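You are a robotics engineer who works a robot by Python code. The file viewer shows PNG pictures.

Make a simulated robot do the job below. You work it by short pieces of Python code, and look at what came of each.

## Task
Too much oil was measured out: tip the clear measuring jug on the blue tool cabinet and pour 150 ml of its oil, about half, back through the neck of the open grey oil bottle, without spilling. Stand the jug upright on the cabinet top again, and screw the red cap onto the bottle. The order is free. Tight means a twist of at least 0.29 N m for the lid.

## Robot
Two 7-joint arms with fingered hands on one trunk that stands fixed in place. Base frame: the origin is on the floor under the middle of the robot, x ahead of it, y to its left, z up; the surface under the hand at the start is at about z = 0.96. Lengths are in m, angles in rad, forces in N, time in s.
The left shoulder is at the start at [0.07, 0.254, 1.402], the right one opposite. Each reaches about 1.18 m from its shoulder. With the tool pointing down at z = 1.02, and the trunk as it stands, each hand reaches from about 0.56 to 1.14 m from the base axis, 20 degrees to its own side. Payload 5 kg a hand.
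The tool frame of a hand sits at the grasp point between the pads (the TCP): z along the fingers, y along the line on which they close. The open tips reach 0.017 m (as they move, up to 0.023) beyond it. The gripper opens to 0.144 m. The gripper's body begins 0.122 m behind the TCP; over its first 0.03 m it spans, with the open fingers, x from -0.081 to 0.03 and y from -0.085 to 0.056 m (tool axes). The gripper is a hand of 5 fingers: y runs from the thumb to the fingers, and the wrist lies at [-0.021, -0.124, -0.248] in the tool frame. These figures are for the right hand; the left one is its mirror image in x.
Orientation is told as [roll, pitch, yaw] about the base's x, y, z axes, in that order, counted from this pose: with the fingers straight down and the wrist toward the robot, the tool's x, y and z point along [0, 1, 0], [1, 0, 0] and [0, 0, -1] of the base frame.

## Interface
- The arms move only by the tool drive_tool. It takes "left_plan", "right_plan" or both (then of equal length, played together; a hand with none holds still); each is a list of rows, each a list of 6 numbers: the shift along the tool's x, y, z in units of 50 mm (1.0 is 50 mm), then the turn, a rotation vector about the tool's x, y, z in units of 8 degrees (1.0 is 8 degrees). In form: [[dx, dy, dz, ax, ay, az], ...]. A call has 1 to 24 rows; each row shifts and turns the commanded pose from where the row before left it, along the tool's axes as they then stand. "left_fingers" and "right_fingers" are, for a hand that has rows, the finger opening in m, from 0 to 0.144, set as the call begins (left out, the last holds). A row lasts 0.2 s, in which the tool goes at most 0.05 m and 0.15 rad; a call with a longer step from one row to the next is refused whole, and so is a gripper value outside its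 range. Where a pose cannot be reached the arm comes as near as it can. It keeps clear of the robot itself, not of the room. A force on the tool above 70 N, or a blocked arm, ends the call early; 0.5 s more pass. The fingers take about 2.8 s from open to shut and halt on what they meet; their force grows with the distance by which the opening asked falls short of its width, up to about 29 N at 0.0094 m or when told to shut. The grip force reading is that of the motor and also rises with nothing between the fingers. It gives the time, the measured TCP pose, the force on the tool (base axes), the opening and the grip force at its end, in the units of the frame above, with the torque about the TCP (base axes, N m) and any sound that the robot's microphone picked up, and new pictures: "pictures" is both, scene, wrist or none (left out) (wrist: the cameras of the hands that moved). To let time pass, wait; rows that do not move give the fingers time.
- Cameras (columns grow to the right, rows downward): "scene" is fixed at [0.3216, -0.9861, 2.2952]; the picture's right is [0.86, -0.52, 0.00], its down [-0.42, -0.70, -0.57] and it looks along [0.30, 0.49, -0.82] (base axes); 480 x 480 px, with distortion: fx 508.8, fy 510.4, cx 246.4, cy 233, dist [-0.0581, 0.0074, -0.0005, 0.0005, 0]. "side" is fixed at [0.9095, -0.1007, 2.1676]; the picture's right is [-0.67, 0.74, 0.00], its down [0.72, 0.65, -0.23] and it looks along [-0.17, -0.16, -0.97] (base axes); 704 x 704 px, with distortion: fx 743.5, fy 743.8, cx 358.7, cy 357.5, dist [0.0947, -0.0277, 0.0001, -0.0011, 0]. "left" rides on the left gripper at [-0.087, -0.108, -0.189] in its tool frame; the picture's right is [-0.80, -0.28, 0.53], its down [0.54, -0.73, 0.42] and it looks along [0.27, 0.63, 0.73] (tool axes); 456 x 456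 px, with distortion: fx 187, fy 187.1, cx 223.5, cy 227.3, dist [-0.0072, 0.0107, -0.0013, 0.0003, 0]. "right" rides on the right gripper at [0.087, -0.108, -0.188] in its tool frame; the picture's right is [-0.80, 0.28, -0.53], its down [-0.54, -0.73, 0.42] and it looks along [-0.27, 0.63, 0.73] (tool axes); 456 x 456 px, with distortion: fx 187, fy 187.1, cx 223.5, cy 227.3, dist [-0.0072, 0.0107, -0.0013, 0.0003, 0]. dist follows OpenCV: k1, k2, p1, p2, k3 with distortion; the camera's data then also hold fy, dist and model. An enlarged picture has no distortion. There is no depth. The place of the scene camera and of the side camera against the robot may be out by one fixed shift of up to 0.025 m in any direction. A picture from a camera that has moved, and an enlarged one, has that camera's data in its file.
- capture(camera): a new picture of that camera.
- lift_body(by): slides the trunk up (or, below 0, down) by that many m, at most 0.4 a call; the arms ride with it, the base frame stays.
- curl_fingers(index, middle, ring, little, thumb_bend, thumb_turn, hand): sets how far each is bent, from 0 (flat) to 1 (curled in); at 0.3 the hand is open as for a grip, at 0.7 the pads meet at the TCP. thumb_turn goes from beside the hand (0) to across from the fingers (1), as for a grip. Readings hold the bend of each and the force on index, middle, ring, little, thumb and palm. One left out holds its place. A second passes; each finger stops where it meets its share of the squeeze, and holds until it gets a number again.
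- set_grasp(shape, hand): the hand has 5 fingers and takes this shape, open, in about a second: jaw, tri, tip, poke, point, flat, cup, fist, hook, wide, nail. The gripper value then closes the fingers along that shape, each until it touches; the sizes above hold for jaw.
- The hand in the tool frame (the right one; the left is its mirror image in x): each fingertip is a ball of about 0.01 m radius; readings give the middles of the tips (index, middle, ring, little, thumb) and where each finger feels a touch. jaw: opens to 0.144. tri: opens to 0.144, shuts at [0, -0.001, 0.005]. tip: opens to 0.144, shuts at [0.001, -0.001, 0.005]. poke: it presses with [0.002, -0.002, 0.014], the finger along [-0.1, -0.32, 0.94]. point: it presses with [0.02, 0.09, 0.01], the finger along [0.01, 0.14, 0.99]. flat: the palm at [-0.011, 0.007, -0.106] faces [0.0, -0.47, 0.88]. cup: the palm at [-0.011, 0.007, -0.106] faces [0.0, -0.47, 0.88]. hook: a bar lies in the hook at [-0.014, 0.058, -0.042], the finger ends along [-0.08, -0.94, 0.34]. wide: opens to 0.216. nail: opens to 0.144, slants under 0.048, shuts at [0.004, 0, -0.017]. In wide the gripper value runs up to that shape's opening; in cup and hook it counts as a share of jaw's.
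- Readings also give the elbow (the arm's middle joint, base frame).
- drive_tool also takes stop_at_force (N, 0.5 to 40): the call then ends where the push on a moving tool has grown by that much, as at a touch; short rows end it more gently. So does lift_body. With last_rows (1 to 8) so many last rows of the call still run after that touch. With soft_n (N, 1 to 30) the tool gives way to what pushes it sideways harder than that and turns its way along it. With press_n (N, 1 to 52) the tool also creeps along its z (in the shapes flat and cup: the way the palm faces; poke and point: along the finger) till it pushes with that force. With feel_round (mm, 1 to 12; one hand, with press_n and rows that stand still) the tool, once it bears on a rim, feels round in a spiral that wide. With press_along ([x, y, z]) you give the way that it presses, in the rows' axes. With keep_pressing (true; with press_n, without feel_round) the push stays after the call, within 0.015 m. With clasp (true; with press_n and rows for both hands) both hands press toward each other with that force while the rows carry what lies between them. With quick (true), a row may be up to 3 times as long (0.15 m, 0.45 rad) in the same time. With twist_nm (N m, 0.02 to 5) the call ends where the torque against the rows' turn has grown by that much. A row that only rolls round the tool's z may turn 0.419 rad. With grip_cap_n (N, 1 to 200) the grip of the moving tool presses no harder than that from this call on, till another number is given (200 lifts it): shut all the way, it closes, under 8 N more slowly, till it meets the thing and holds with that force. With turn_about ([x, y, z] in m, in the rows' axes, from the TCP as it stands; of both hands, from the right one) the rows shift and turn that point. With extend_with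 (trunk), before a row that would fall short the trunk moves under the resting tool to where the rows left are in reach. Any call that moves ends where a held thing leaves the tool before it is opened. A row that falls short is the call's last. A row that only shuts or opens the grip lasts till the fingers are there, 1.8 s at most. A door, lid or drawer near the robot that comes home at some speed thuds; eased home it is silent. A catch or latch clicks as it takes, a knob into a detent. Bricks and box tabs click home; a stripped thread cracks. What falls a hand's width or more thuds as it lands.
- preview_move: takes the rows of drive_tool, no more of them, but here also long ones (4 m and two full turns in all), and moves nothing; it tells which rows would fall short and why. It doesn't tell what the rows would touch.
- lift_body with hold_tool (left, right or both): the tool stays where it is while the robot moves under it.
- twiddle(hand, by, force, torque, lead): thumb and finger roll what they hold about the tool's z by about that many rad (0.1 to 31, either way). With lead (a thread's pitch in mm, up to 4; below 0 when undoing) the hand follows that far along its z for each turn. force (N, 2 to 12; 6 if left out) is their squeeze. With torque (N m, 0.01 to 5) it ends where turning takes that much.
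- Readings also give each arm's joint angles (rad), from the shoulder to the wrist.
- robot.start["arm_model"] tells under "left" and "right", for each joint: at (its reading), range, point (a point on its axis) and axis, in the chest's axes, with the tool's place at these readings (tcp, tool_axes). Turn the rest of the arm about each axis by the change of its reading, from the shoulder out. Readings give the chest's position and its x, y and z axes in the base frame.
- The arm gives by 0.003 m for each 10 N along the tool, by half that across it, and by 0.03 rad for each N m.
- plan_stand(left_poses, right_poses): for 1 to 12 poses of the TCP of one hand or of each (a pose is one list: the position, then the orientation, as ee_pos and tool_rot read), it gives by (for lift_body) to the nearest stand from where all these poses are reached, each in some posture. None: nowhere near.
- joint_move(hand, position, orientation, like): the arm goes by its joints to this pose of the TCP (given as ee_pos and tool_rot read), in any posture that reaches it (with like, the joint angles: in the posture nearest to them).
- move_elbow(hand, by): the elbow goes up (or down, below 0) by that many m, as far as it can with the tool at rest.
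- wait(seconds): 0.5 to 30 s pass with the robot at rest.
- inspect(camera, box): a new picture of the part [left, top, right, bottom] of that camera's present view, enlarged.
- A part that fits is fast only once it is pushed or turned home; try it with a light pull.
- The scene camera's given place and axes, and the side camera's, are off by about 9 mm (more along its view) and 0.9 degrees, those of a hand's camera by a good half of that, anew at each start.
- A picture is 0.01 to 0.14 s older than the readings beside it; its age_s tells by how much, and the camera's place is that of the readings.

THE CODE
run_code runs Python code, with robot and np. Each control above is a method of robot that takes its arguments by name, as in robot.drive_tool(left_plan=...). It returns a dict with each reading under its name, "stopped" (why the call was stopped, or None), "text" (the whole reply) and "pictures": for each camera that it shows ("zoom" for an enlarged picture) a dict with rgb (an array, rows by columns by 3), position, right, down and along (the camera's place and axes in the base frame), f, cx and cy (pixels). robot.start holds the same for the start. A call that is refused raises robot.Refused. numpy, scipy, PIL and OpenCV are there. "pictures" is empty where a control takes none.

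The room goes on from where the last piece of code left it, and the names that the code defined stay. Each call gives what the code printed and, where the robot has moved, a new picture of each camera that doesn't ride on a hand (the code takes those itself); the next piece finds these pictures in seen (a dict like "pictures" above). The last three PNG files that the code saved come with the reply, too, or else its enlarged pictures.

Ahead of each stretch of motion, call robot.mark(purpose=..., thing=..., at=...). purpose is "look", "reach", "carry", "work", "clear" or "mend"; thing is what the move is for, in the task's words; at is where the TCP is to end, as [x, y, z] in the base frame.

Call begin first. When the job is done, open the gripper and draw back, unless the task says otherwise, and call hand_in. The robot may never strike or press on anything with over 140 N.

Request:
begin()

```text
The code runs in /workdir/runs/start0.
clock: 0.0
left_ee_pos: [0.823, 0.1332, 1.4139]
left_tool_rot: [0.001, 0.003, 0.001]
left_ft_force: [0.2, -0.4, 0.0]
left_ft_torque: [-0.01, -0.01, 0.0]
left_gripper_width: 0.1436
left_grip_force: 0.1
left_shape: jaw
left_bend: [0.3, 0.3, 0.3, 0.3, 0.3, 0.97]
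left_finger forces: [0.1, 0.0, 0.1, 0.0, 0.0, 0.1]
left_fingertips: [[-0.0094, 0.0802, 0.0056], [0.0155, 0.0813, 0.0055], [0.0391, 0.0835, 0.0], [0.0615, 0.0799, -0.0263], [-0.0002, -0.0836, 0.0031]]
left_joint angles: [1.349, 0.297, -0.569, 1.59, 0.637, -2.021, 0.618]
left_elbow: [0.5203, 0.3721, 1.3285]
right_ee_pos: [0.6026, -0.4414, 1.4765]
right_tool_rot: [0.002, 0.002, 0.0]
right_ft_force: [-1.0, 0.0, 0.0]
right_ft_torque: [-0.01, -0.01, -0.02]
right_gripper_width: 0.1439
right_grip_force: 0.0
right_shape: jaw
right_bend: [0.3, 0.3, 0.3, 0.3, 0.3, 0.97]
right_finger forces: [0.0, 0.0, 0.0, 0.0, 0.0, 0.0]
right_fingertips: [[0.0083, 0.0811, 0.0048], [-0.0165, 0.082, 0.0053], [-0.0385, 0.0825, 0.0001], [-0.0612, 0.0799, -0.026], [0.0001, -0.0835, 0.0031]]
right_joint angles: [0.04, 2.079, 0.393, 1.976, 1.864, -1.168, 0.593]
right_elbow: [0.0952, -0.6592, 1.6429]
trunk travel left (down, up): [-0.5, 0.44]
chest position: [0.008, -0.0009, 1.4011]
chest axes: [[1.0, 0.0002, -0.0052], [-0.0002, 1.0, 0.0016], [0.0052, -0.0016, 1.0]]
at 0 s; pictures: scene, side
```

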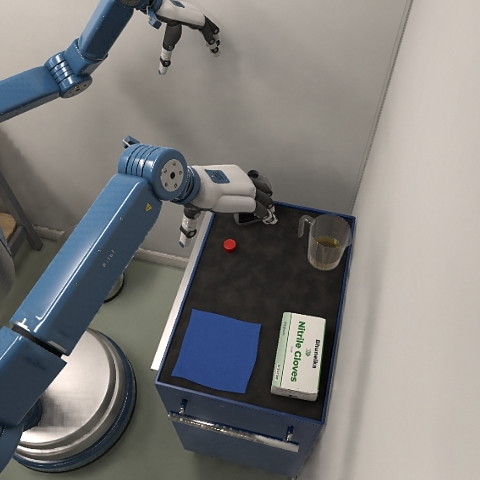

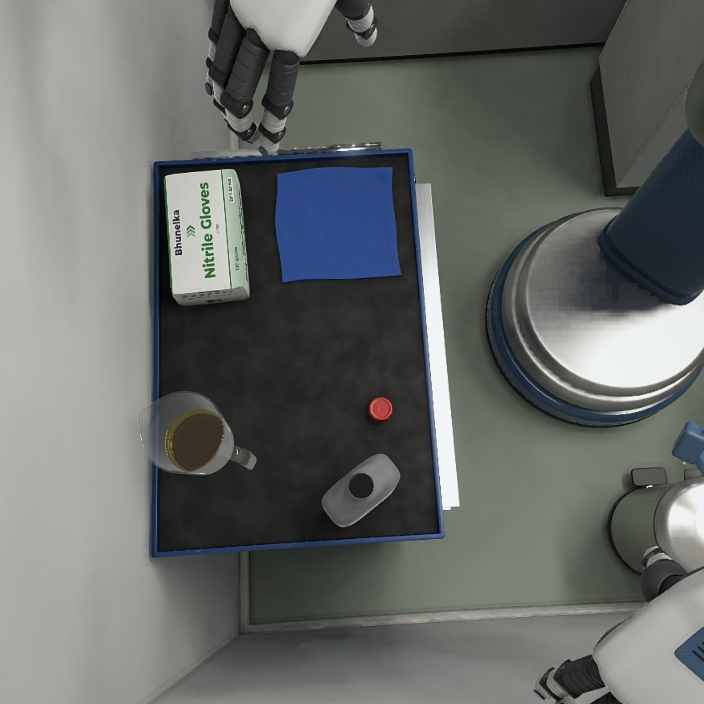

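```python
from PIL import Image
import json
def save(p,name,scale=1):
    im=Image.fromarray(np.asarray(p['rgb']).astype(np.uint8))
    if scale!=1: im=im.resize((int(im.width*scale),int(im.height*scale)),Image.LANCZOS)
    im.save(name)
print(robot.start.keys())
print(robot.start['arm_model'])
for k,p in robot.start['pictures'].items():
    print(k,{a:b for a,b in p.items() if a!='rgb'})
a=robot.inspect(camera='side',box=[120,370,280,530]); zj=a['pictures']['zoom']; save(zj,'a.png')
print({a:b for a,b in zj.items() if a!='rgb'}, zj['rgb'].shape)
a=robot.inspect(camera='side',box=[290,380,450,540]); zb=a['pictures']['zoom']; save(zb,'b.png')
a=robot.inspect(camera='scene',box=[280,190,370,280]); zs=a['pictures']['zoom']; save(zs,'c.png')
```

```text
dict_keys(['stopped', 'text', 'clock', 'left_ee_pos', 'left_tool_rot', 'left_ft_force', 'left_ft_torque', 'left_gripper_width', 'left_grip_force', 'left_shape', 'left_bend', 'left_finger forces', 'left_fingertips', 'left_joint angles', 'left_elbow', 'right_ee_pos', 'right_tool_rot', 'right_ft_force', 'right_ft_torque', 'right_gripper_width', 'right_grip_force', 'right_shape', 'right_bend', 'right_finger forces', 'right_fingertips', 'right_joint angles', 'right_elbow', 'trunk travel left (down, up)', 'chest position', 'chest axes', 'pictures', 'arm_model'])
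{'left': {'at': [1.34914, 0.29636, -0.56968, 1.58965, 0.63687, -2.02127, 0.6182], 'range': [[-1.15192, 2.96706], [-0.40143, 2.56563], [-2.56563, 2.56563], [0.03491, 2.51327], [-2.86234, 2.86234], [-2.00713, 2.00713], [-3.00197, 3.00197]], 'point': [[0.0627, 0.174, 0.0005], [0.0627, 0.256, 0.0004], [0.1938, 0.297, -0.0285], [0.5116, 0.3744, -0.0682], [0.5885, 0.3125, 0.0348], [0.6816, 0.1598, 0.2678], [0.7151, 0.1597, 0.2242]], 'axis': [[0.0, -1.0, 0.0016], [0.2147, 0.0016, 0.9767], [-0.9341, -0.2917, 0.2058], [0.1244, -0.8063, -0.5782], [-0.317, 0.5199, -0.7932], [-0.4591, -0.816, -0.3514], [-0.6092, 0.0012, 0.793]], 'slides': [False, False, False, False, False, False, False], 'tcp': [0.8082, 0.138, 0.0208], 'tool_axes': [[-0.0007, 1.0, -0.0021], [1.0, 0.0008, 0.0092], [0.0092, -0.0021, -1.0]]}, 'right': {'at': [0.03979, 2.07939, 0.39235, 1.97501, 1.86454, -1.16815, 0.59289], 'range': [[-1.15192, 2.96706], [-0.40143, 2.56563], [-2.56563, 2.56563], [0.03491, 2.51327], [-2.86234, 2.86234], [-2.00713, 2.00713], [-3.00197, 3.00197]], 'point': [[0.0627, -0.1694, 0.0011], [0.0627, -0.2514, 0.0012], [0.0596, -0.374, 0.0697], [0.0843, -0.6533, 0.2427], [0.2128, -0.6077, 0.2847], [0.4606, -0.4565, 0.3296], [0.4941, -0.4565, 0.286]], 'axis': [[0.0, -1.0, 0.0016], [-0.999, -0.0001, -0.045], [-0.0219, -0.8727, 0.4878], [-0.4183, 0.4512, 0.7883], [0.8435, 0.5149, 0.1528], [0.4437, -0.8283, 0.3422], [0.6091, -0.0014, -0.7931]], 'slides': [False, False, False, False, False, False, False], 'tcp': [0.5871, -0.4356, 0.0825], 'tool_axes': [[-0.0006, 1.0, -0.0022], [1.0, 0.0006, 0.0091], [0.0091, -0.0022, -1.0]]}}
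scene {'position': array([ 0.3216, -0.9861,  2.2952]), 'right': array([ 0.8568, -0.5157,  0.    ]), 'down': array([-0.4228, -0.7024, -0.5726]), 'along': array([ 0.2953,  0.4906, -0.8198]), 'f': 508.8, 'cx': 246.4, 'cy': 233.0, 'fy': 510.4, 'dist': array([-0.0581,  0.0074, -0.0005,  0.0005,  0.    ]), 'model': 'radial', 'age_s': 0.099}
right {'position': array([ 0.4947, -0.3536,  1.6644]), 'right': array([ 0.2855, -0.7964,  0.5331]), 'down': array([-0.726 , -0.5428, -0.4221]), 'along': array([ 0.6255, -0.2665, -0.7333]), 'f': 187.0, 'cx': 223.5, 'cy': 227.3, 'fy': 187.1, 'dist': array([-0.0072,  0.0107, -0.0013,  0.0003,  0.    ]), 'model': 'radial', 'age_s': 0.028}
left {'position': array([0.7148, 0.0454, 1.6026]), 'right': array([-0.2839, -0.7961, -0.5345]), 'down': array([-0.7254,  0.5429, -0.4232]), 'along': array([ 0.627 ,  0.2677, -0.7316]), 'f': 187.0, 'cx': 223.5, 'cy': 227.3, 'fy': 187.1, 'dist': array([-0.0072,  0.0107, -0.0013,  0.0003,  0.    ]), 'model': 'radial', 'age_s': 0.05}
side {'position': array([ 0.9095, -0.1007,  2.1676]), 'right': array([-0.6695,  0.7428,  0.    ]), 'down': array([ 0.7224,  0.651 , -0.2331]), 'along': array([-0.1731, -0.156 , -0.9725]), 'f': 743.5, 'cx': 358.7, 'cy': 357.5, 'fy': 743.8, 'dist': array([ 0.0947, -0.0277,  0.0001, -0.0011,  0.    ]), 'model': 'radial', 'age_s': 0.051}
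{'position': array([ 0.9095, -0.1007,  2.1676]), 'right': array([-0.6695,  0.7428,  0.    ]), 'down': array([ 0.7224,  0.651 , -0.2331]), 'along': array([-0.1731, -0.156 , -0.9725]), 'f': 3291.0, 'cx': 1047.6, 'cy': -54.7, 'age_s': 0.051} (704, 704, 3)
at 0 s; pictures: a.png, b.png, c.png
```

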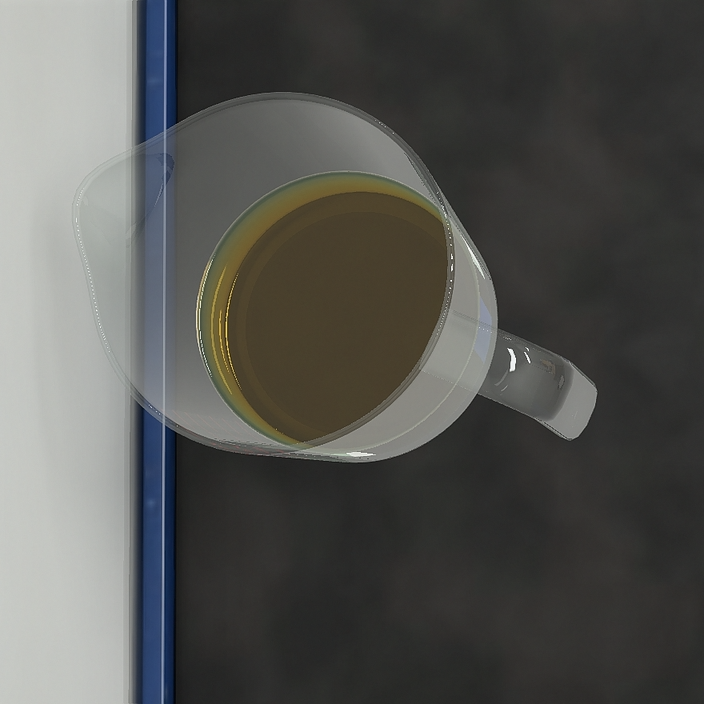

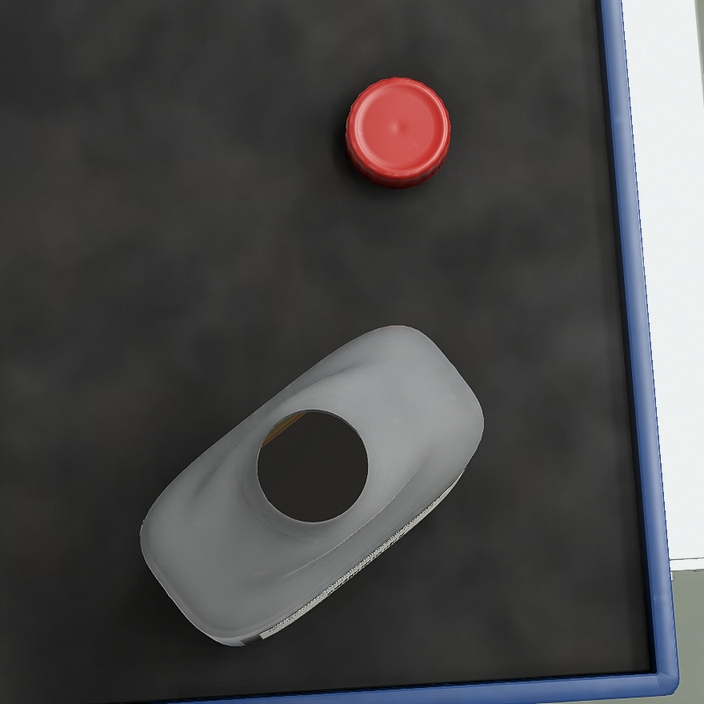

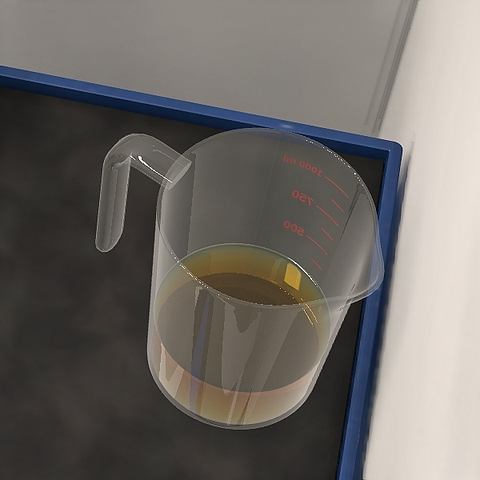

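```python
L0=robot.capture(camera='left')['pictures']['left']; R0=robot.capture(camera='right')['pictures']['right']
save(L0,'a.png',2); save(R0,'b.png',2)
a=robot.inspect(camera='scene',box=[200,170,300,270]); zs2=a['pictures']['zoom']; save(zs2,'c.png')
```

```text
at 0 s; pictures: a.png, b.png, c.png
```

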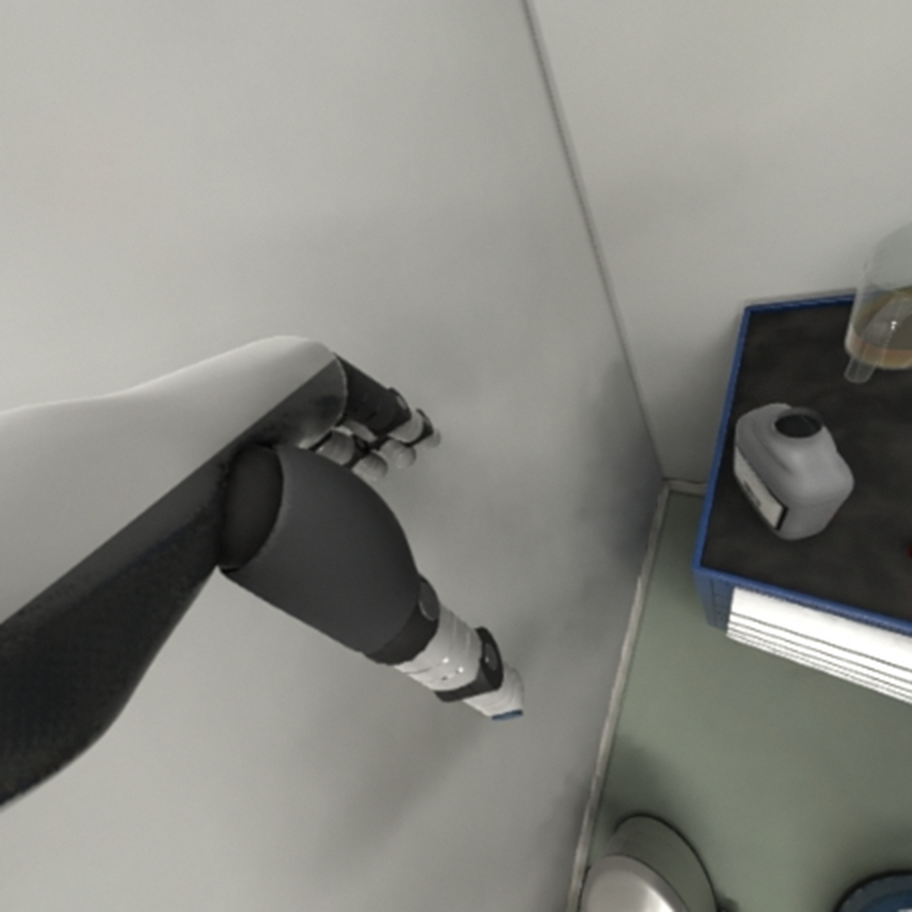

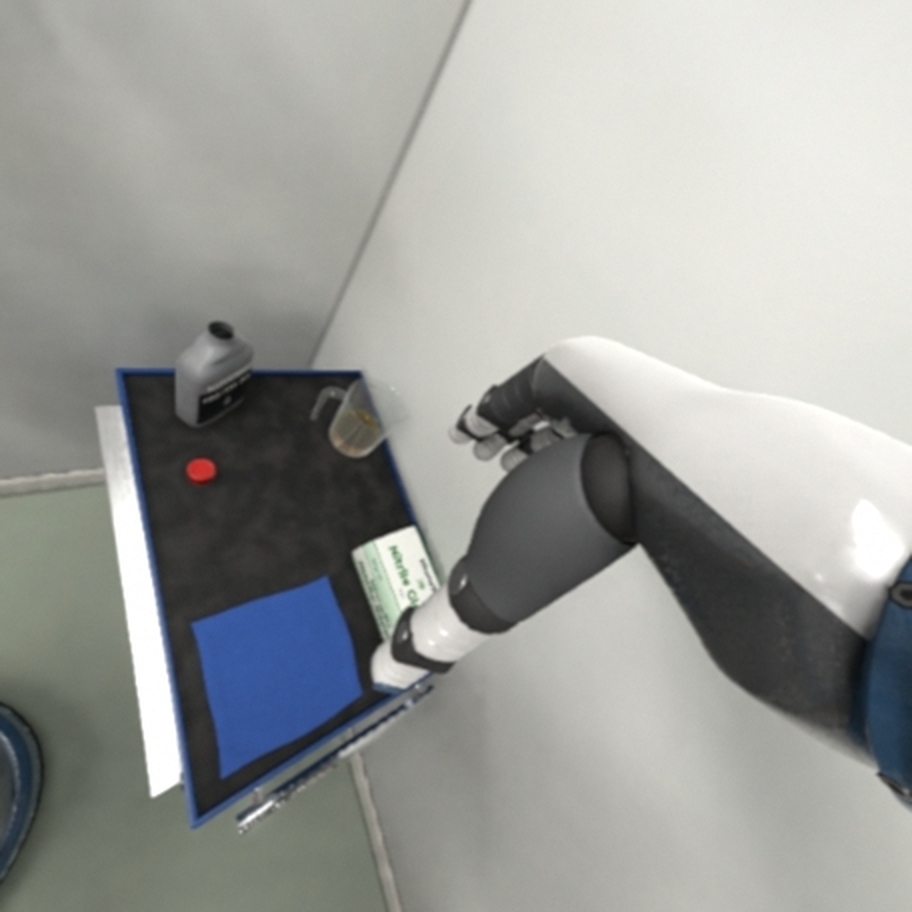

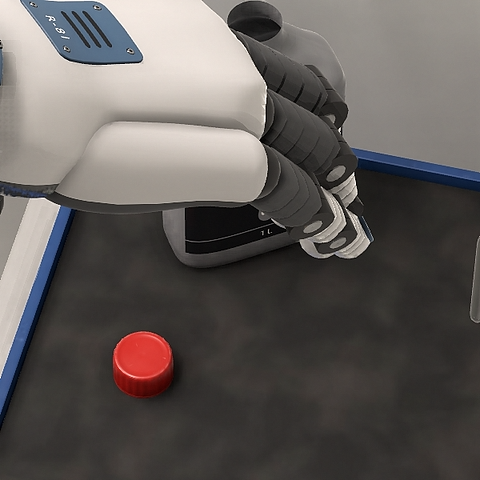

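```python
a=robot.inspect(camera='right',box=[50,145,140,255]); zr1=a['pictures']['zoom']; save(zr1,'a.png')
a=robot.inspect(camera='right',box=[140,165,220,245]); zr2=a['pictures']['zoom']; save(zr2,'b.png')
a=robot.inspect(camera='left',box=[340,140,456,300]); zl1=a['pictures']['zoom']; save(zl1,'c.png')
for z in (zr1,zr2,zl1): print(z['rgb'].shape,z['f'],z['cx'],z['cy'])
```

```text
(456, 456, 3) 775.1 760.3 340.5
(456, 456, 3) 1064.1 475.7 354.3
(456, 456, 3) 533.2 -201.4 248.1
at 0 s; pictures: a.png, b.png, c.png
```

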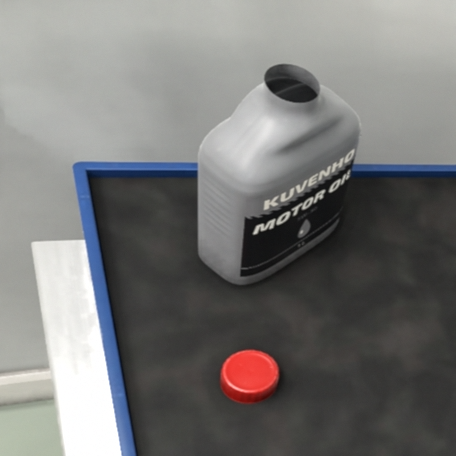

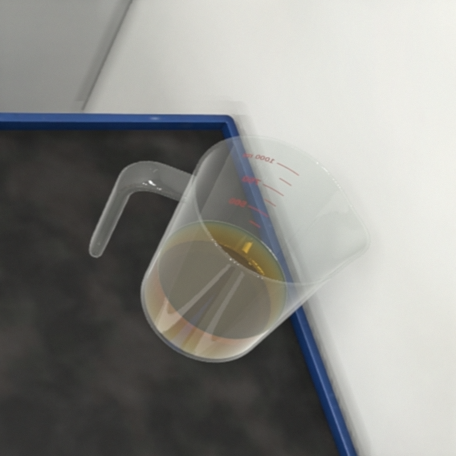

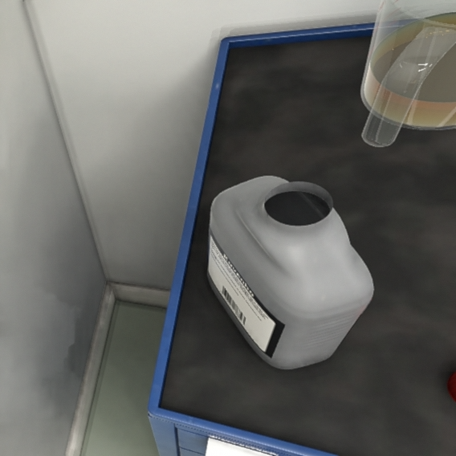

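```python
import cv2
from scipy.spatial.transform import Rotation as Rot
from scipy.optimize import least_squares
np.set_printoptions(precision=4,suppress=True,linewidth=150)
def ray(p,u,v):
    fy=p.get('fy',p['f'])
    K=np.array([[p['f'],0,p['cx']],[0,fy,p['cy']],[0,0,1.]])
    if 'dist' in p:
        x,y=cv2.undistortPoints(np.array([[[u,v]]],float),K,np.array(p['dist']))[0,0]
    else: x,y=(u-p['cx'])/p['f'],(v-p['cy'])/fy
    d=np.array(p['right'])*x+np.array(p['down'])*y+np.array(p['along'])
    return np.array(p['position']),d/np.linalg.norm(d)
def proj(p,X):
    X=np.atleast_2d(X)-np.array(p['position'])
    M=np.array([p['right'],p['down'],p['along']]); c=X@M.T
    x,y=c[:,0]/c[:,2],c[:,1]/c[:,2]
    if 'dist' in p:
        k1,k2,p1,p2,k3=p['dist']; r2=x*x+y*y; s=1+k1*r2+k2*r2**2+k3*r2**3
        x,y=x*s+2*p1*x*y+p2*(r2+2*x*x), y*s+p1*(r2+2*y*y)+2*p2*x*y
    return np.c_[p['cx']+p['f']*x,p['cy']+p.get('fy',p['f'])*y]
def tri(obs):
    A=np.zeros((3,3));b=np.zeros(3);rs=[ray(*o) for o in obs]
    for o,d in rs:
        M=np.eye(3)-np.outer(d,d);A+=M;b+=M@o
    X=np.linalg.solve(A,b)
    return X,np.array([np.linalg.norm(np.cross(X-o,d)) for o,d in rs])
def atz(p,u,v,z):
    o,d=ray(p,u,v);return o+d*(z-o[2])/d[2]
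S0=robot.start['pictures']['scene'];D0=robot.start['pictures']['side']
pts={
'neck':[(zb,313,465),(zr1,292,83),(zl1,299,203),(zs2,256,17)],
'cap':[(zb,399,127),(zr1,249,371),(zs2,142,354)],
'NL':[(zb,672,690),(zr1,78,166),(zl1,151,412)],
'FL':[(D0,151,555),(zs,400,143),(zr2,232,117),(zl1,224,39)],
'NR':[(D0,412,150),(S0,156,383),(R0,96.5,413)],
'FR':[(D0,154,162),(S0,323,425)],
'htip':[(zj,580,400),(zs,104,247),(zr2,96,252),(zl1,378,140)],
'spout':[(zj,77,195),(zs,381,285),(zr2,370,244)],
}
for k,o in pts.items():
    print(k,*tri(o))
    hc=[x for x in o if x[0] in [] or x[0]['position'][2]<2]
    if len(hc)>1: print('   hands',*tri(hc))
    hc=[x for x in o if x[0]['position'][2]>2]
    if len(hc)>1: print('   fixed',*tri(hc))
```

```text
neck [ 0.8603 -0.1423  1.1756] [0.0013 0.0044 0.0048 0.0078]
   hands [ 0.8657 -0.1423  1.175 ] [0.0002 0.0002]
   fixed [ 0.857  -0.1408  1.1683] [0.0022 0.0022]
cap [ 0.7374 -0.208   0.9851] [0.0005 0.0087 0.0091]
   fixed [ 0.7336 -0.2067  0.9756] [0.0034 0.0034]
NL [ 0.8259 -0.0041  0.9761] [0.0036 0.0045 0.0024]
   hands [ 0.8297 -0.0034  0.9696] [0.0024 0.0024]
FL [ 1.1408 -0.3202  0.9772] [0.0007 0.0084 0.0041 0.0049]
   hands [ 1.1464 -0.3203  0.9774] [0.0001 0.0001]
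   fixed [ 1.14  -0.32   0.967] [0.0027 0.0027]
NR [ 0.351  -0.4785  0.9538] [0.0038 0.0068 0.0103]
   fixed [ 0.3455 -0.4787  0.9538] [0.0015 0.0015]
FR [ 0.6681 -0.8     0.9521] [0.0041 0.0041]
   fixed [ 0.6681 -0.8     0.9521] [0.0041 0.0041]
htip [ 0.9361 -0.3015  0.9983] [0.0016 0.0116 0.0052 0.0076]
   hands [ 0.9424 -0.3014  1.0001] [0.0011 0.0011]
   fixed [ 0.9323 -0.3007  0.9856] [0.0034 0.0034]
spout [ 0.9944 -0.4526  1.1028] [0.0016 0.0069 0.0066]
   fixed [ 0.9939 -0.453   1.0933] [0.0017 0.0017]
at 0 s; pictures: none, as the robot has not moved
```

```python
from PIL import ImageDraw
R_REF=np.array([[0,1,0],[1,0,0],[0,0,-1.]]).T
def rpy2R(r): return Rot.from_euler('xyz',r).as_matrix()@R_REF
def R2rpy(R): return Rot.from_matrix(R@R_REF.T).as_euler('xyz')
def pose(r,h): return np.array(r[h+'_ee_pos'],float),rpy2R(r[h+'_tool_rot'])
def tips(r,h):
    p,R=pose(r,h); return p+np.array(r[h+'_fingertips'])@R.T
def overlay(p,name,pts=(),lines=(),scale=1,col=(255,0,0)):
    im=Image.fromarray(np.asarray(p['rgb']).astype(np.uint8))
    if scale!=1: im=im.resize((int(im.width*scale),int(im.height*scale)),Image.LANCZOS)
    d=ImageDraw.Draw(im)
    for X in pts:
        u,v=(proj(p,X)[0]+.5)*scale-.5; d.ellipse([u-2,v-2,u+2,v+2],fill=col)
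    for Ln in lines:
        uv=(proj(p,Ln)+.5)*scale-.5; d.line([tuple(x) for x in uv],fill=(0,255,0),width=1)
    im.save(name); return im
st=robot.start
def zoom(cam,box): return robot.inspect(camera=cam,box=[int(b) for b in box])['pictures']['zoom']
z1=zoom('side',[195,0,385,190]); overlay(z1,'a.png',list(tips(st,'right')))
z2=zoom('scene',[140,0,240,100]); overlay(z2,'b.png',list(tips(st,'left')),scale=1.5)
z3=zoom('scene',[170,160,290,280]); overlay(z3,'c.png',list(tips(st,'right')),scale=1.5)
print(proj(D0,tips(st,'left')))
for uv in [(243,628),(640,605),(238,150),(300,62),(600,45)]: print(uv,atz(D0,*uv,0.0),atz(D0,*uv,0.08))
```

```text
[[543.0176 701.4888]
 [563.9861 723.0358]
 [585.206  746.5675]
 [617.8937 771.7672]
 [657.5894 571.495 ]]
(243, 628) [ 1.2965 -0.1755  0.    ] [ 1.2822 -0.1727  0.08  ]
(640, 605) [0.5251 0.5851 0.    ] [0.5393 0.5598 0.08  ]
(238, 150) [ 0.2766 -1.1873  0.    ] [ 0.3    -1.1472  0.08  ]
(300, 62) [-0.0843 -1.2534  0.    ] [-0.0476 -1.2109  0.08  ]
(600, 45) [-0.7779 -0.5643  0.    ] [-0.7157 -0.5472  0.08  ]
at 0 s; pictures: a.png, b.png, c.png
```

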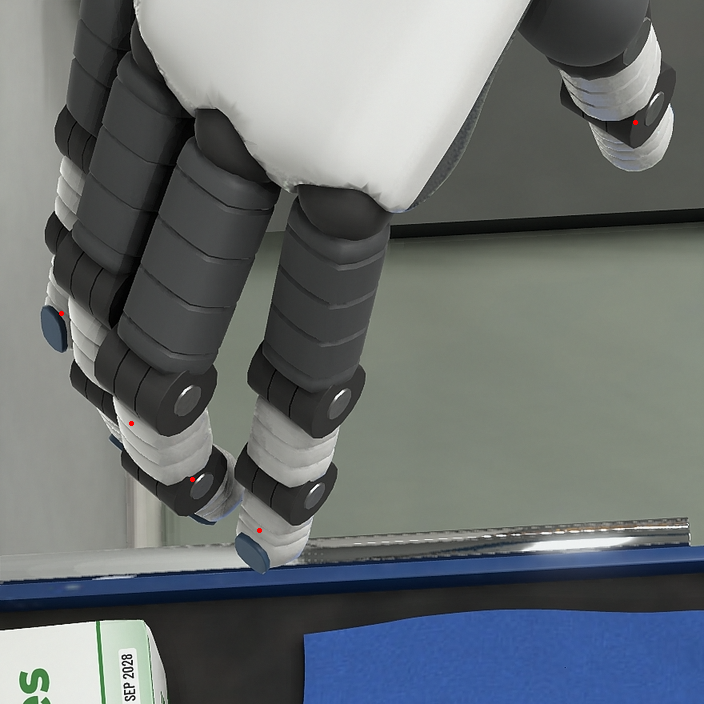

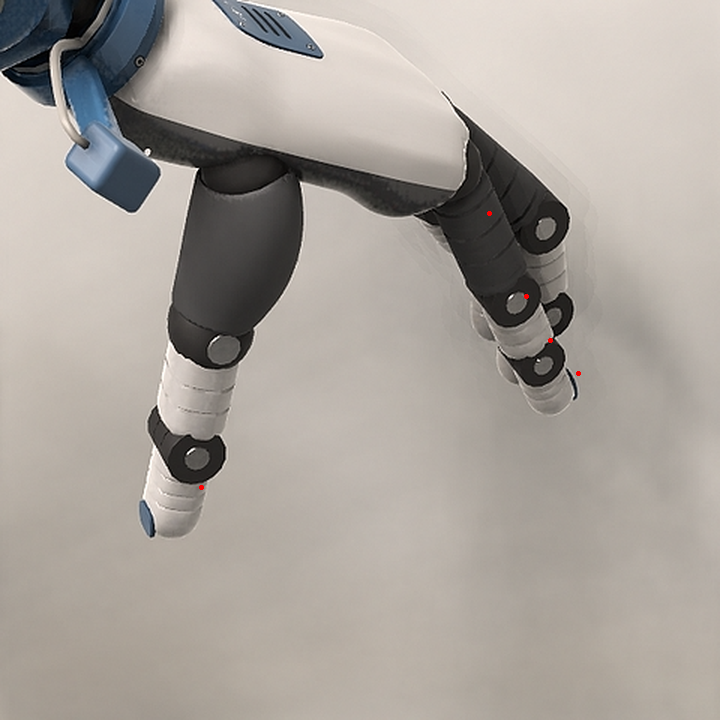

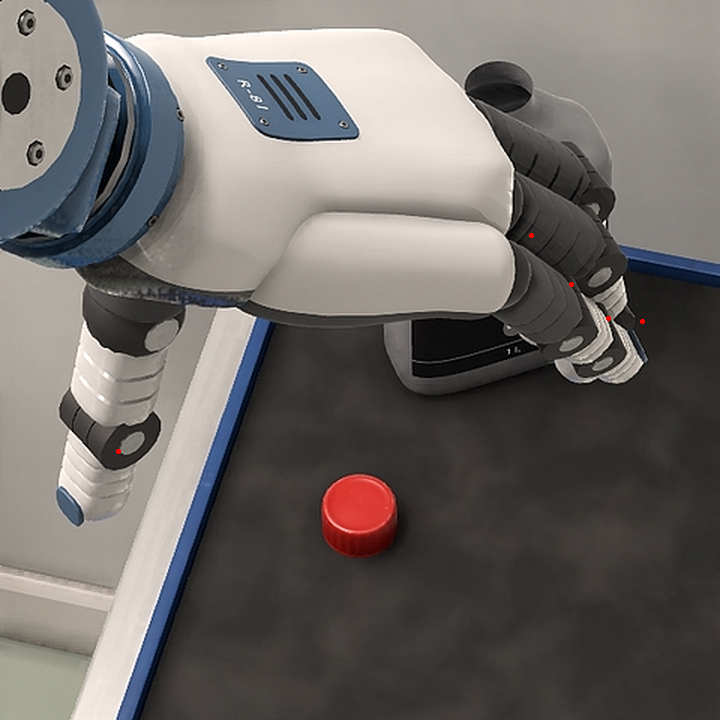

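```python
z4=zoom('side',[520,540,684,704]); overlay(z4,'a.png',list(tips(st,'left')))
z5=zoom('left',[130,150,350,370]); overlay(z5,'b.png',list(tips(st,'left')),scale=2)
z6=zoom('right',[80,180,320,420]); overlay(z6,'c.png',list(tips(st,'right')),scale=2)
```

```text
at 0 s; pictures: a.png, b.png, c.png
```

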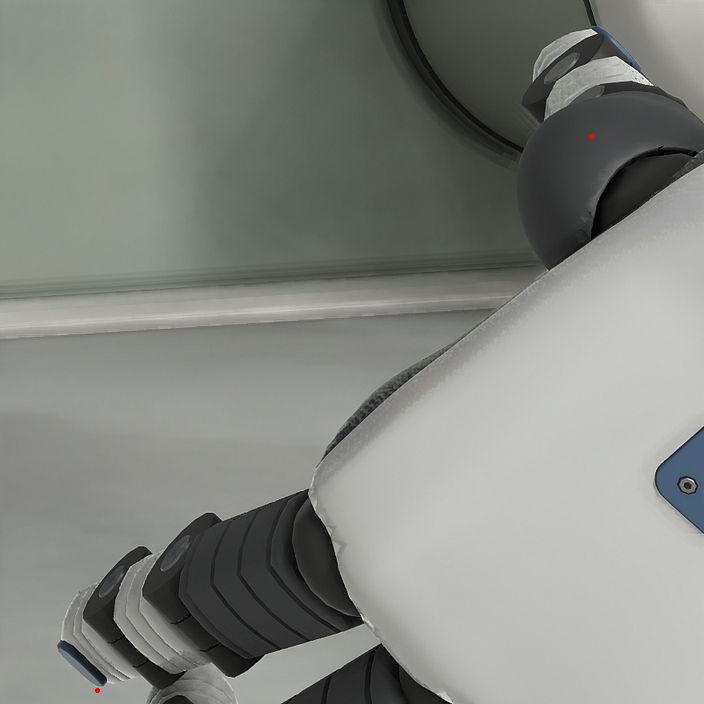

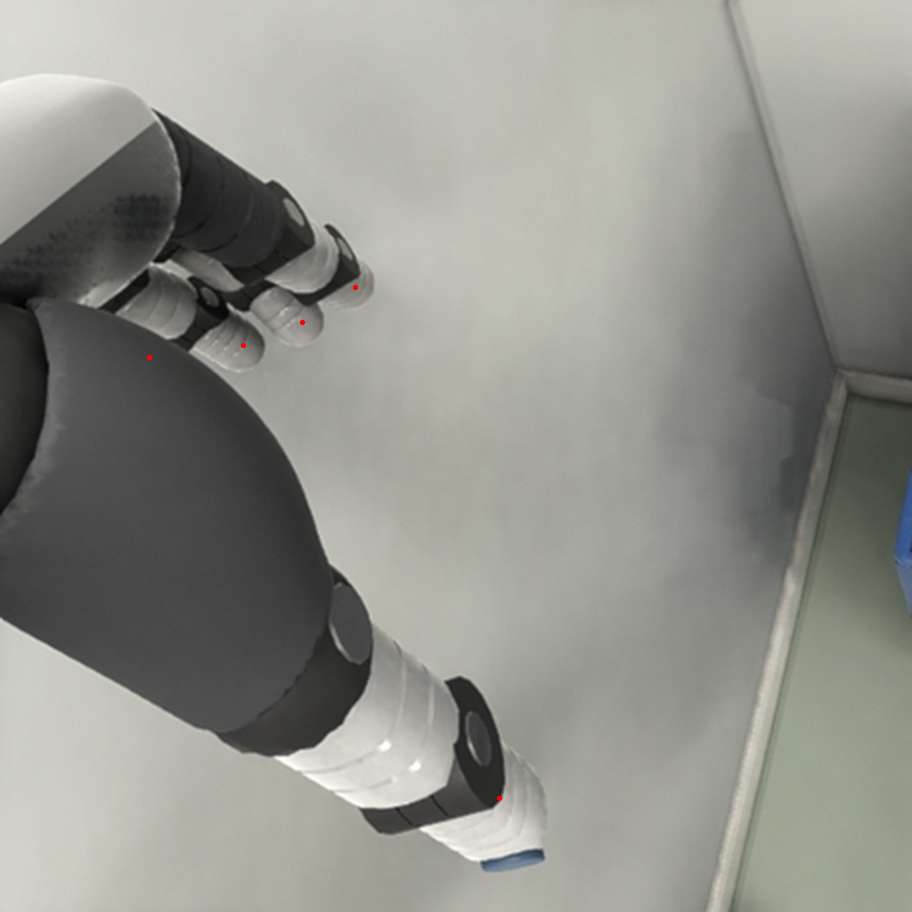

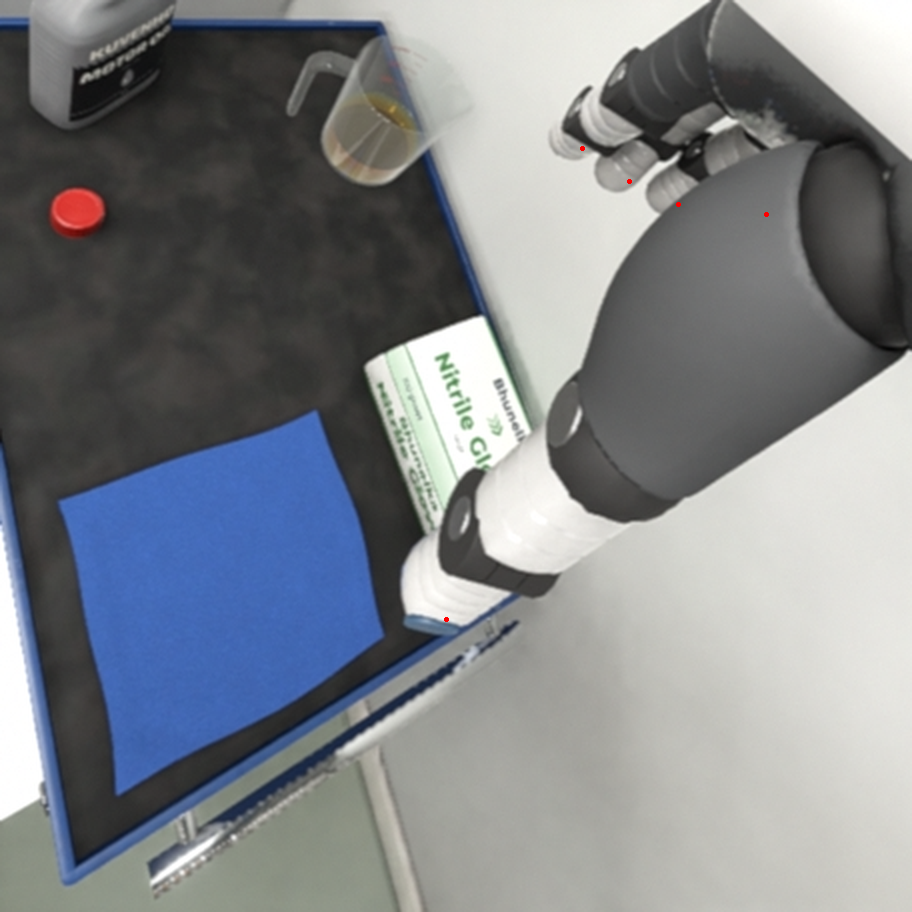

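```python
z7=zoom('side',[140,130,440,330]); save(z7,'a.png',1.3)
z8=zoom('scene',[145,270,345,470]); save(z8,'b.png',2)
print(z7['rgb'].shape,z8['rgb'].shape)
```

```text
(704, 704, 3) (480, 480, 3)
at 0 s; pictures: a.png, b.png
```

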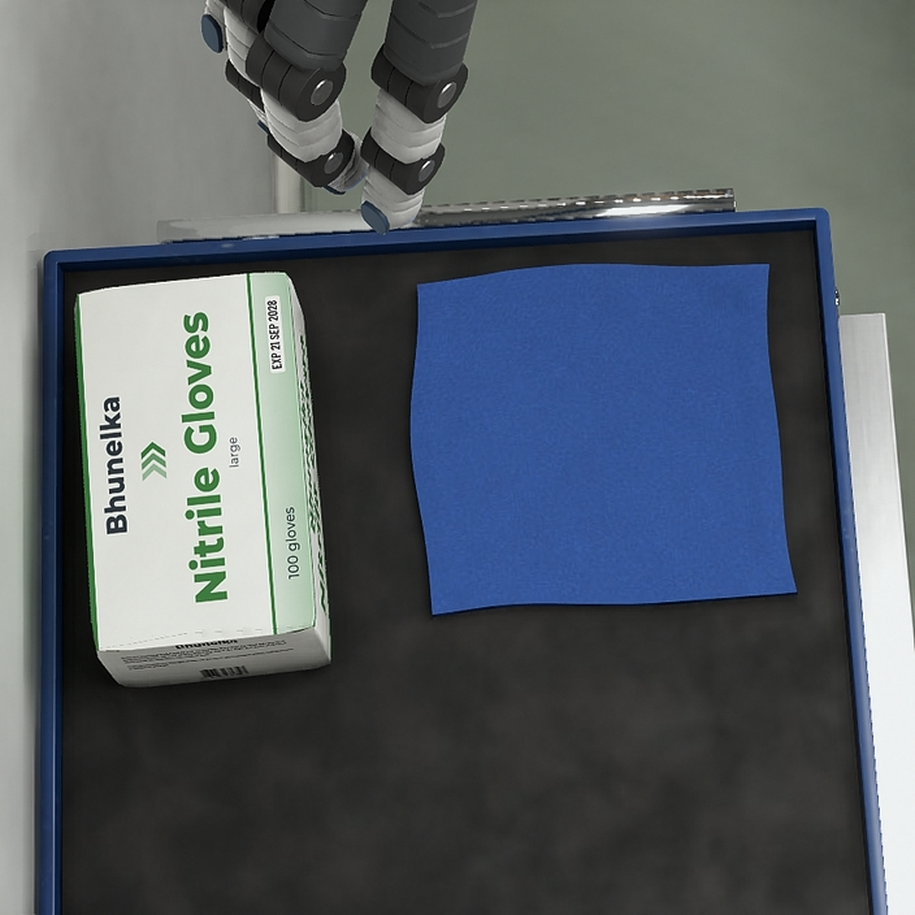

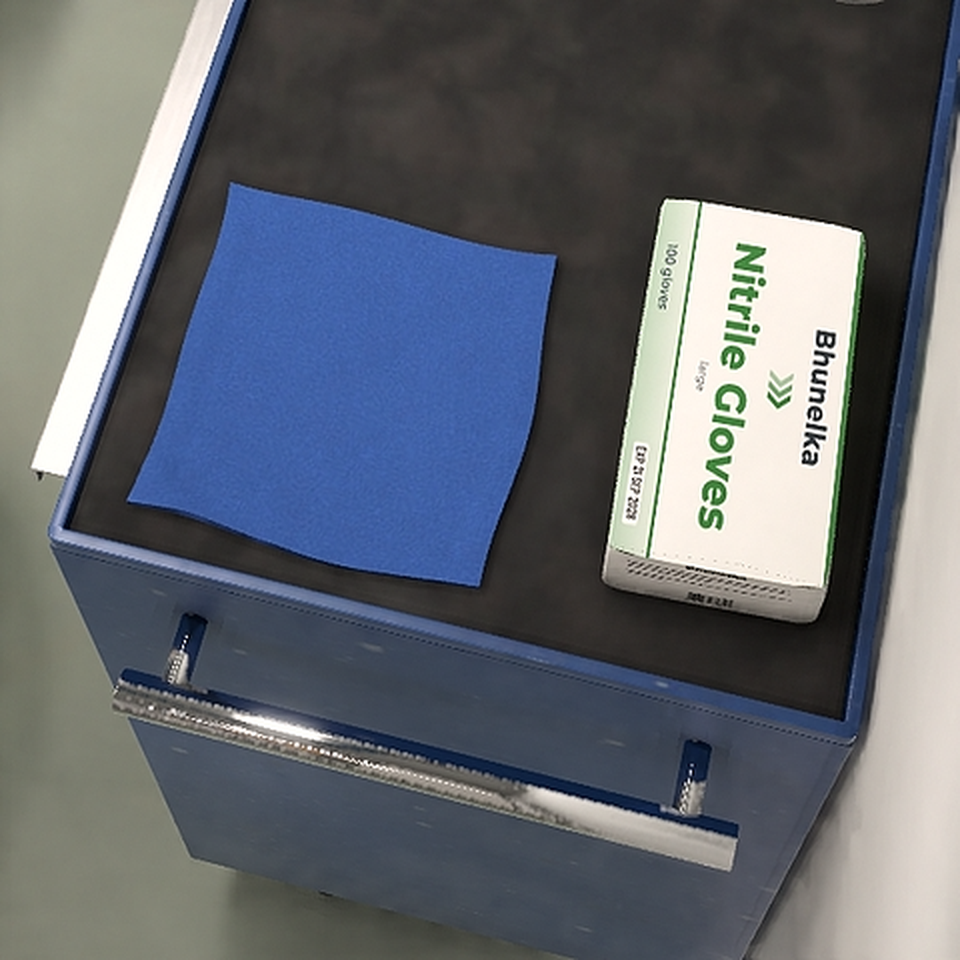

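```python
def S(p,u,v,s): return (p,(u+.5)/s-.5,(v+.5)/s-.5)
def camname(p):
    if 'cam' in p: return p['cam']
    pos=np.array(p['position'])
    if np.linalg.norm(pos-S0['position'])<1e-3: return 'scene'
    if np.linalg.norm(pos-D0['position'])<1e-3: return 'side'
    return 'left' if pos[1]>-0.1 else 'right'
CAMS=['scene','side','left','right']
def corr(p,c):
    q=dict(p); M=np.array([p['right'],p['down'],p['along']]).T
    q['position']=np.array(p['position'])+M@c[:3]
    M2=M@Rot.from_rotvec(c[3:]).as_matrix()
    q['right'],q['down'],q['along']=M2.T
    return q
free={
'neck':[(zb,313,465),(zr1,292,83),(zl1,299,203),S(z3,498,84,1.5)],
'cap':[(zb,399,127),(zr1,249,371),(zs2,142,354)],
'NL':[(zb,666,684),(zr1,80,168),(zl1,154,410)],
'FL':[(zs,395,147),(zr2,229,119),(zl1,226,41),(D0,153.5,553.5)],
'NR':[S(z7,823,215,1.3),S(z8,58,534,2),S(z6,68,875,2)],
'FR':[S(z7,52,257,1.3),S(z8,850,731,2)],
'c1':[S(z7,797,592,1.3),S(z8,230,182,2),S(z6,59,501,2)],
'c2':[S(z7,432,614,1.3),S(z8,556,255,2),S(z6,317,410,2)],
'c3':[S(z7,417,284,1.3),S(z8,479,586,2),S(z6,383,636,2)],
'c4':[S(z7,769,264,1.3),S(z8,127,501,2),S(z6,117,795,2)],
'chev':[S(z7,153,461,1.3),S(z8,780,390,2),S(z6,495,425,2)],
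'gl':[S(z7,274,634,1.3),S(z8,701,202,2),S(z6,405,344,2)],
'spout':[(zj,77,195),(zs,381,285),(zr2,370,244)],
}
TL,TR=tips(st,'left'),tips(st,'right')
known=[((z1,268,546),TR[0]),((z1,637,138),TR[4]),((z1,212,495),TR[1]),
 (S(z2,172,510,1.5),TL[4]),(S(z2,548,390,1.5),TL[0]),(S(z3,93,493,1.5),TR[4]),(S(z3,578,360,1.5),TR[3]),(S(z3,618,360,1.5),TR[2]),
 ((z4,100,640),TL[0]),((z4,585,72),TL[4]),
 (S(z5,350,285,2),TL[0]),(S(z5,299,323,2),TL[1]),(S(z5,239,346,2),TL[2]),(S(z5,495,815,2),TL[4]),
 (S(z6,572,137,2),TR[0]),(S(z6,619,168,2),TR[1]),(S(z6,671,191,2),TR[2]),(S(z6,447,585,2),TR[4])]
names=list(free); X0=np.array([tri(free[k])[0] for k in names])
def res(x):
    C={c:x[6*i:6*i+6] for i,c in enumerate(CAMS)}; sh=x[24:27]; X=x[27:].reshape(-1,3); r=[]
    for i,k in enumerate(names):
        for p,u,v in free[k]:
            o,d=ray(corr(p,C[camname(p)]),u,v); r+=list(np.cross(X[i]-o,d)/0.001)
    for (p,u,v),Xk in known:
        o,d=ray(corr(p,C[camname(p)]),u,v); r+=list(np.cross(Xk-o,d)/0.002)
    for c,p in (('scene',S0),('side',D0)):
        M=np.array([p['right'],p['down'],p['along']])
        r+=list((C[c][:3]-M@sh)/np.array([.005,.005,.009]))+list(C[c][3:]/0.009)
    for c in ('left','right'): r+=list(C[c][:3]/0.003)+list(C[c][3:]/0.006)
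    r+=list(sh/0.012)
    g=lambda ks:np.array([X[names.index(k)][2] for k in ks])
    for ks in (['NL','FL','NR','FR'],['c1','c2','c3','c4']):
        z=g(ks); r+=list((z-z.mean())/0.001)
    return np.array(r)
sol=least_squares(res,np.r_[np.zeros(27),X0.ravel()])
CC={c:sol.x[6*i:6*i+6] for i,c in enumerate(CAMS)}
print(sol.cost,len(sol.fun)); print(CC,sol.x[24:27])
P=dict(zip(names,sol.x[27:].reshape(-1,3)))
def C_(p,cam=None): return corr(p,CC[cam or camname(p)])
for k in names: print(k,P[k],tri([(C_(p),u,v) for p,u,v in free[k]])[1])
```

```text
61.89438686811937 209
{'scene': array([ 0.0044, -0.0224, -0.0013, -0.01  ,  0.0045,  0.0036]), 'side': array([-0.0036,  0.0045, -0.0162,  0.0013,  0.0009,  0.0068]), 'left': array([ 0.0014,  0.0002,  0.0028,  0.0002, -0.0017,  0.0037]), 'right': array([ 0.0031,  0.003 , -0.0086, -0.0043, -0.0012,  0.0037])} [0.0094 0.0065 0.0146]
neck [ 0.8661 -0.1408  1.1721] [0.0002 0.0006 0.0002 0.0006]
cap [ 0.7424 -0.2069  0.9816] [0.0001 0.0004 0.0003]
NL [ 0.8289 -0.0033  0.9669] [0.0009 0.0003 0.0008]
FL [ 1.1472 -0.3223  0.9674] [0.0004 0.0003 0.0005 0.001 ]
NR [ 0.3555 -0.4766  0.9672] [0.0011 0.0011 0.0008]
FR [ 0.6736 -0.7956  0.9671] [0. 0.]
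c1 [ 0.5413 -0.3352  0.9667] [0.0001 0.0004 0.0005]
c2 [ 0.6868 -0.4799  0.9666] [0.0002 0.0007 0.0005]
c3 [ 0.5439 -0.625   0.9661] [0.0003 0.0002 0.0001]
c4 [ 0.3983 -0.4803  0.9662] [0.0002 0.0003 0.0002]
chev [ 0.7346 -0.6346  1.0249] [0.0002 0.0003 0.0003]
gl [ 0.7619 -0.5167  1.0248] [0.0004 0.0006 0.0005]
spout [ 1.0014 -0.4561  1.1013] [0.0004 0.0012 0.0014]
at 0 s; pictures: none, as the robot has not moved
```

```python
def enh(p,name,scale=2,g=0.7):
    a=np.asarray(p['rgb']).astype(float)/255
    lab=cv2.cvtColor((a*255).astype(np.uint8),cv2.COLOR_RGB2LAB); lab[...,0]=cv2.createCLAHE(3.0,(4,4)).apply(lab[...,0])
    q=dict(p); q['rgb']=cv2.cvtColor(lab,cv2.COLOR_LAB2RGB); save(q,name,scale); return q
j1=zoom('side',[135,372,260,497]); j2=zoom('scene',[292,200,366,274]); j3=zoom('right',[150,175,212,237])
j1e=enh(j1,'a.png',1.5); j2e=enh(j2,'b.png',2); j3e=enh(j3,'c.png',2)
```

```text
at 0 s; pictures: a.png, b.png, c.png
```

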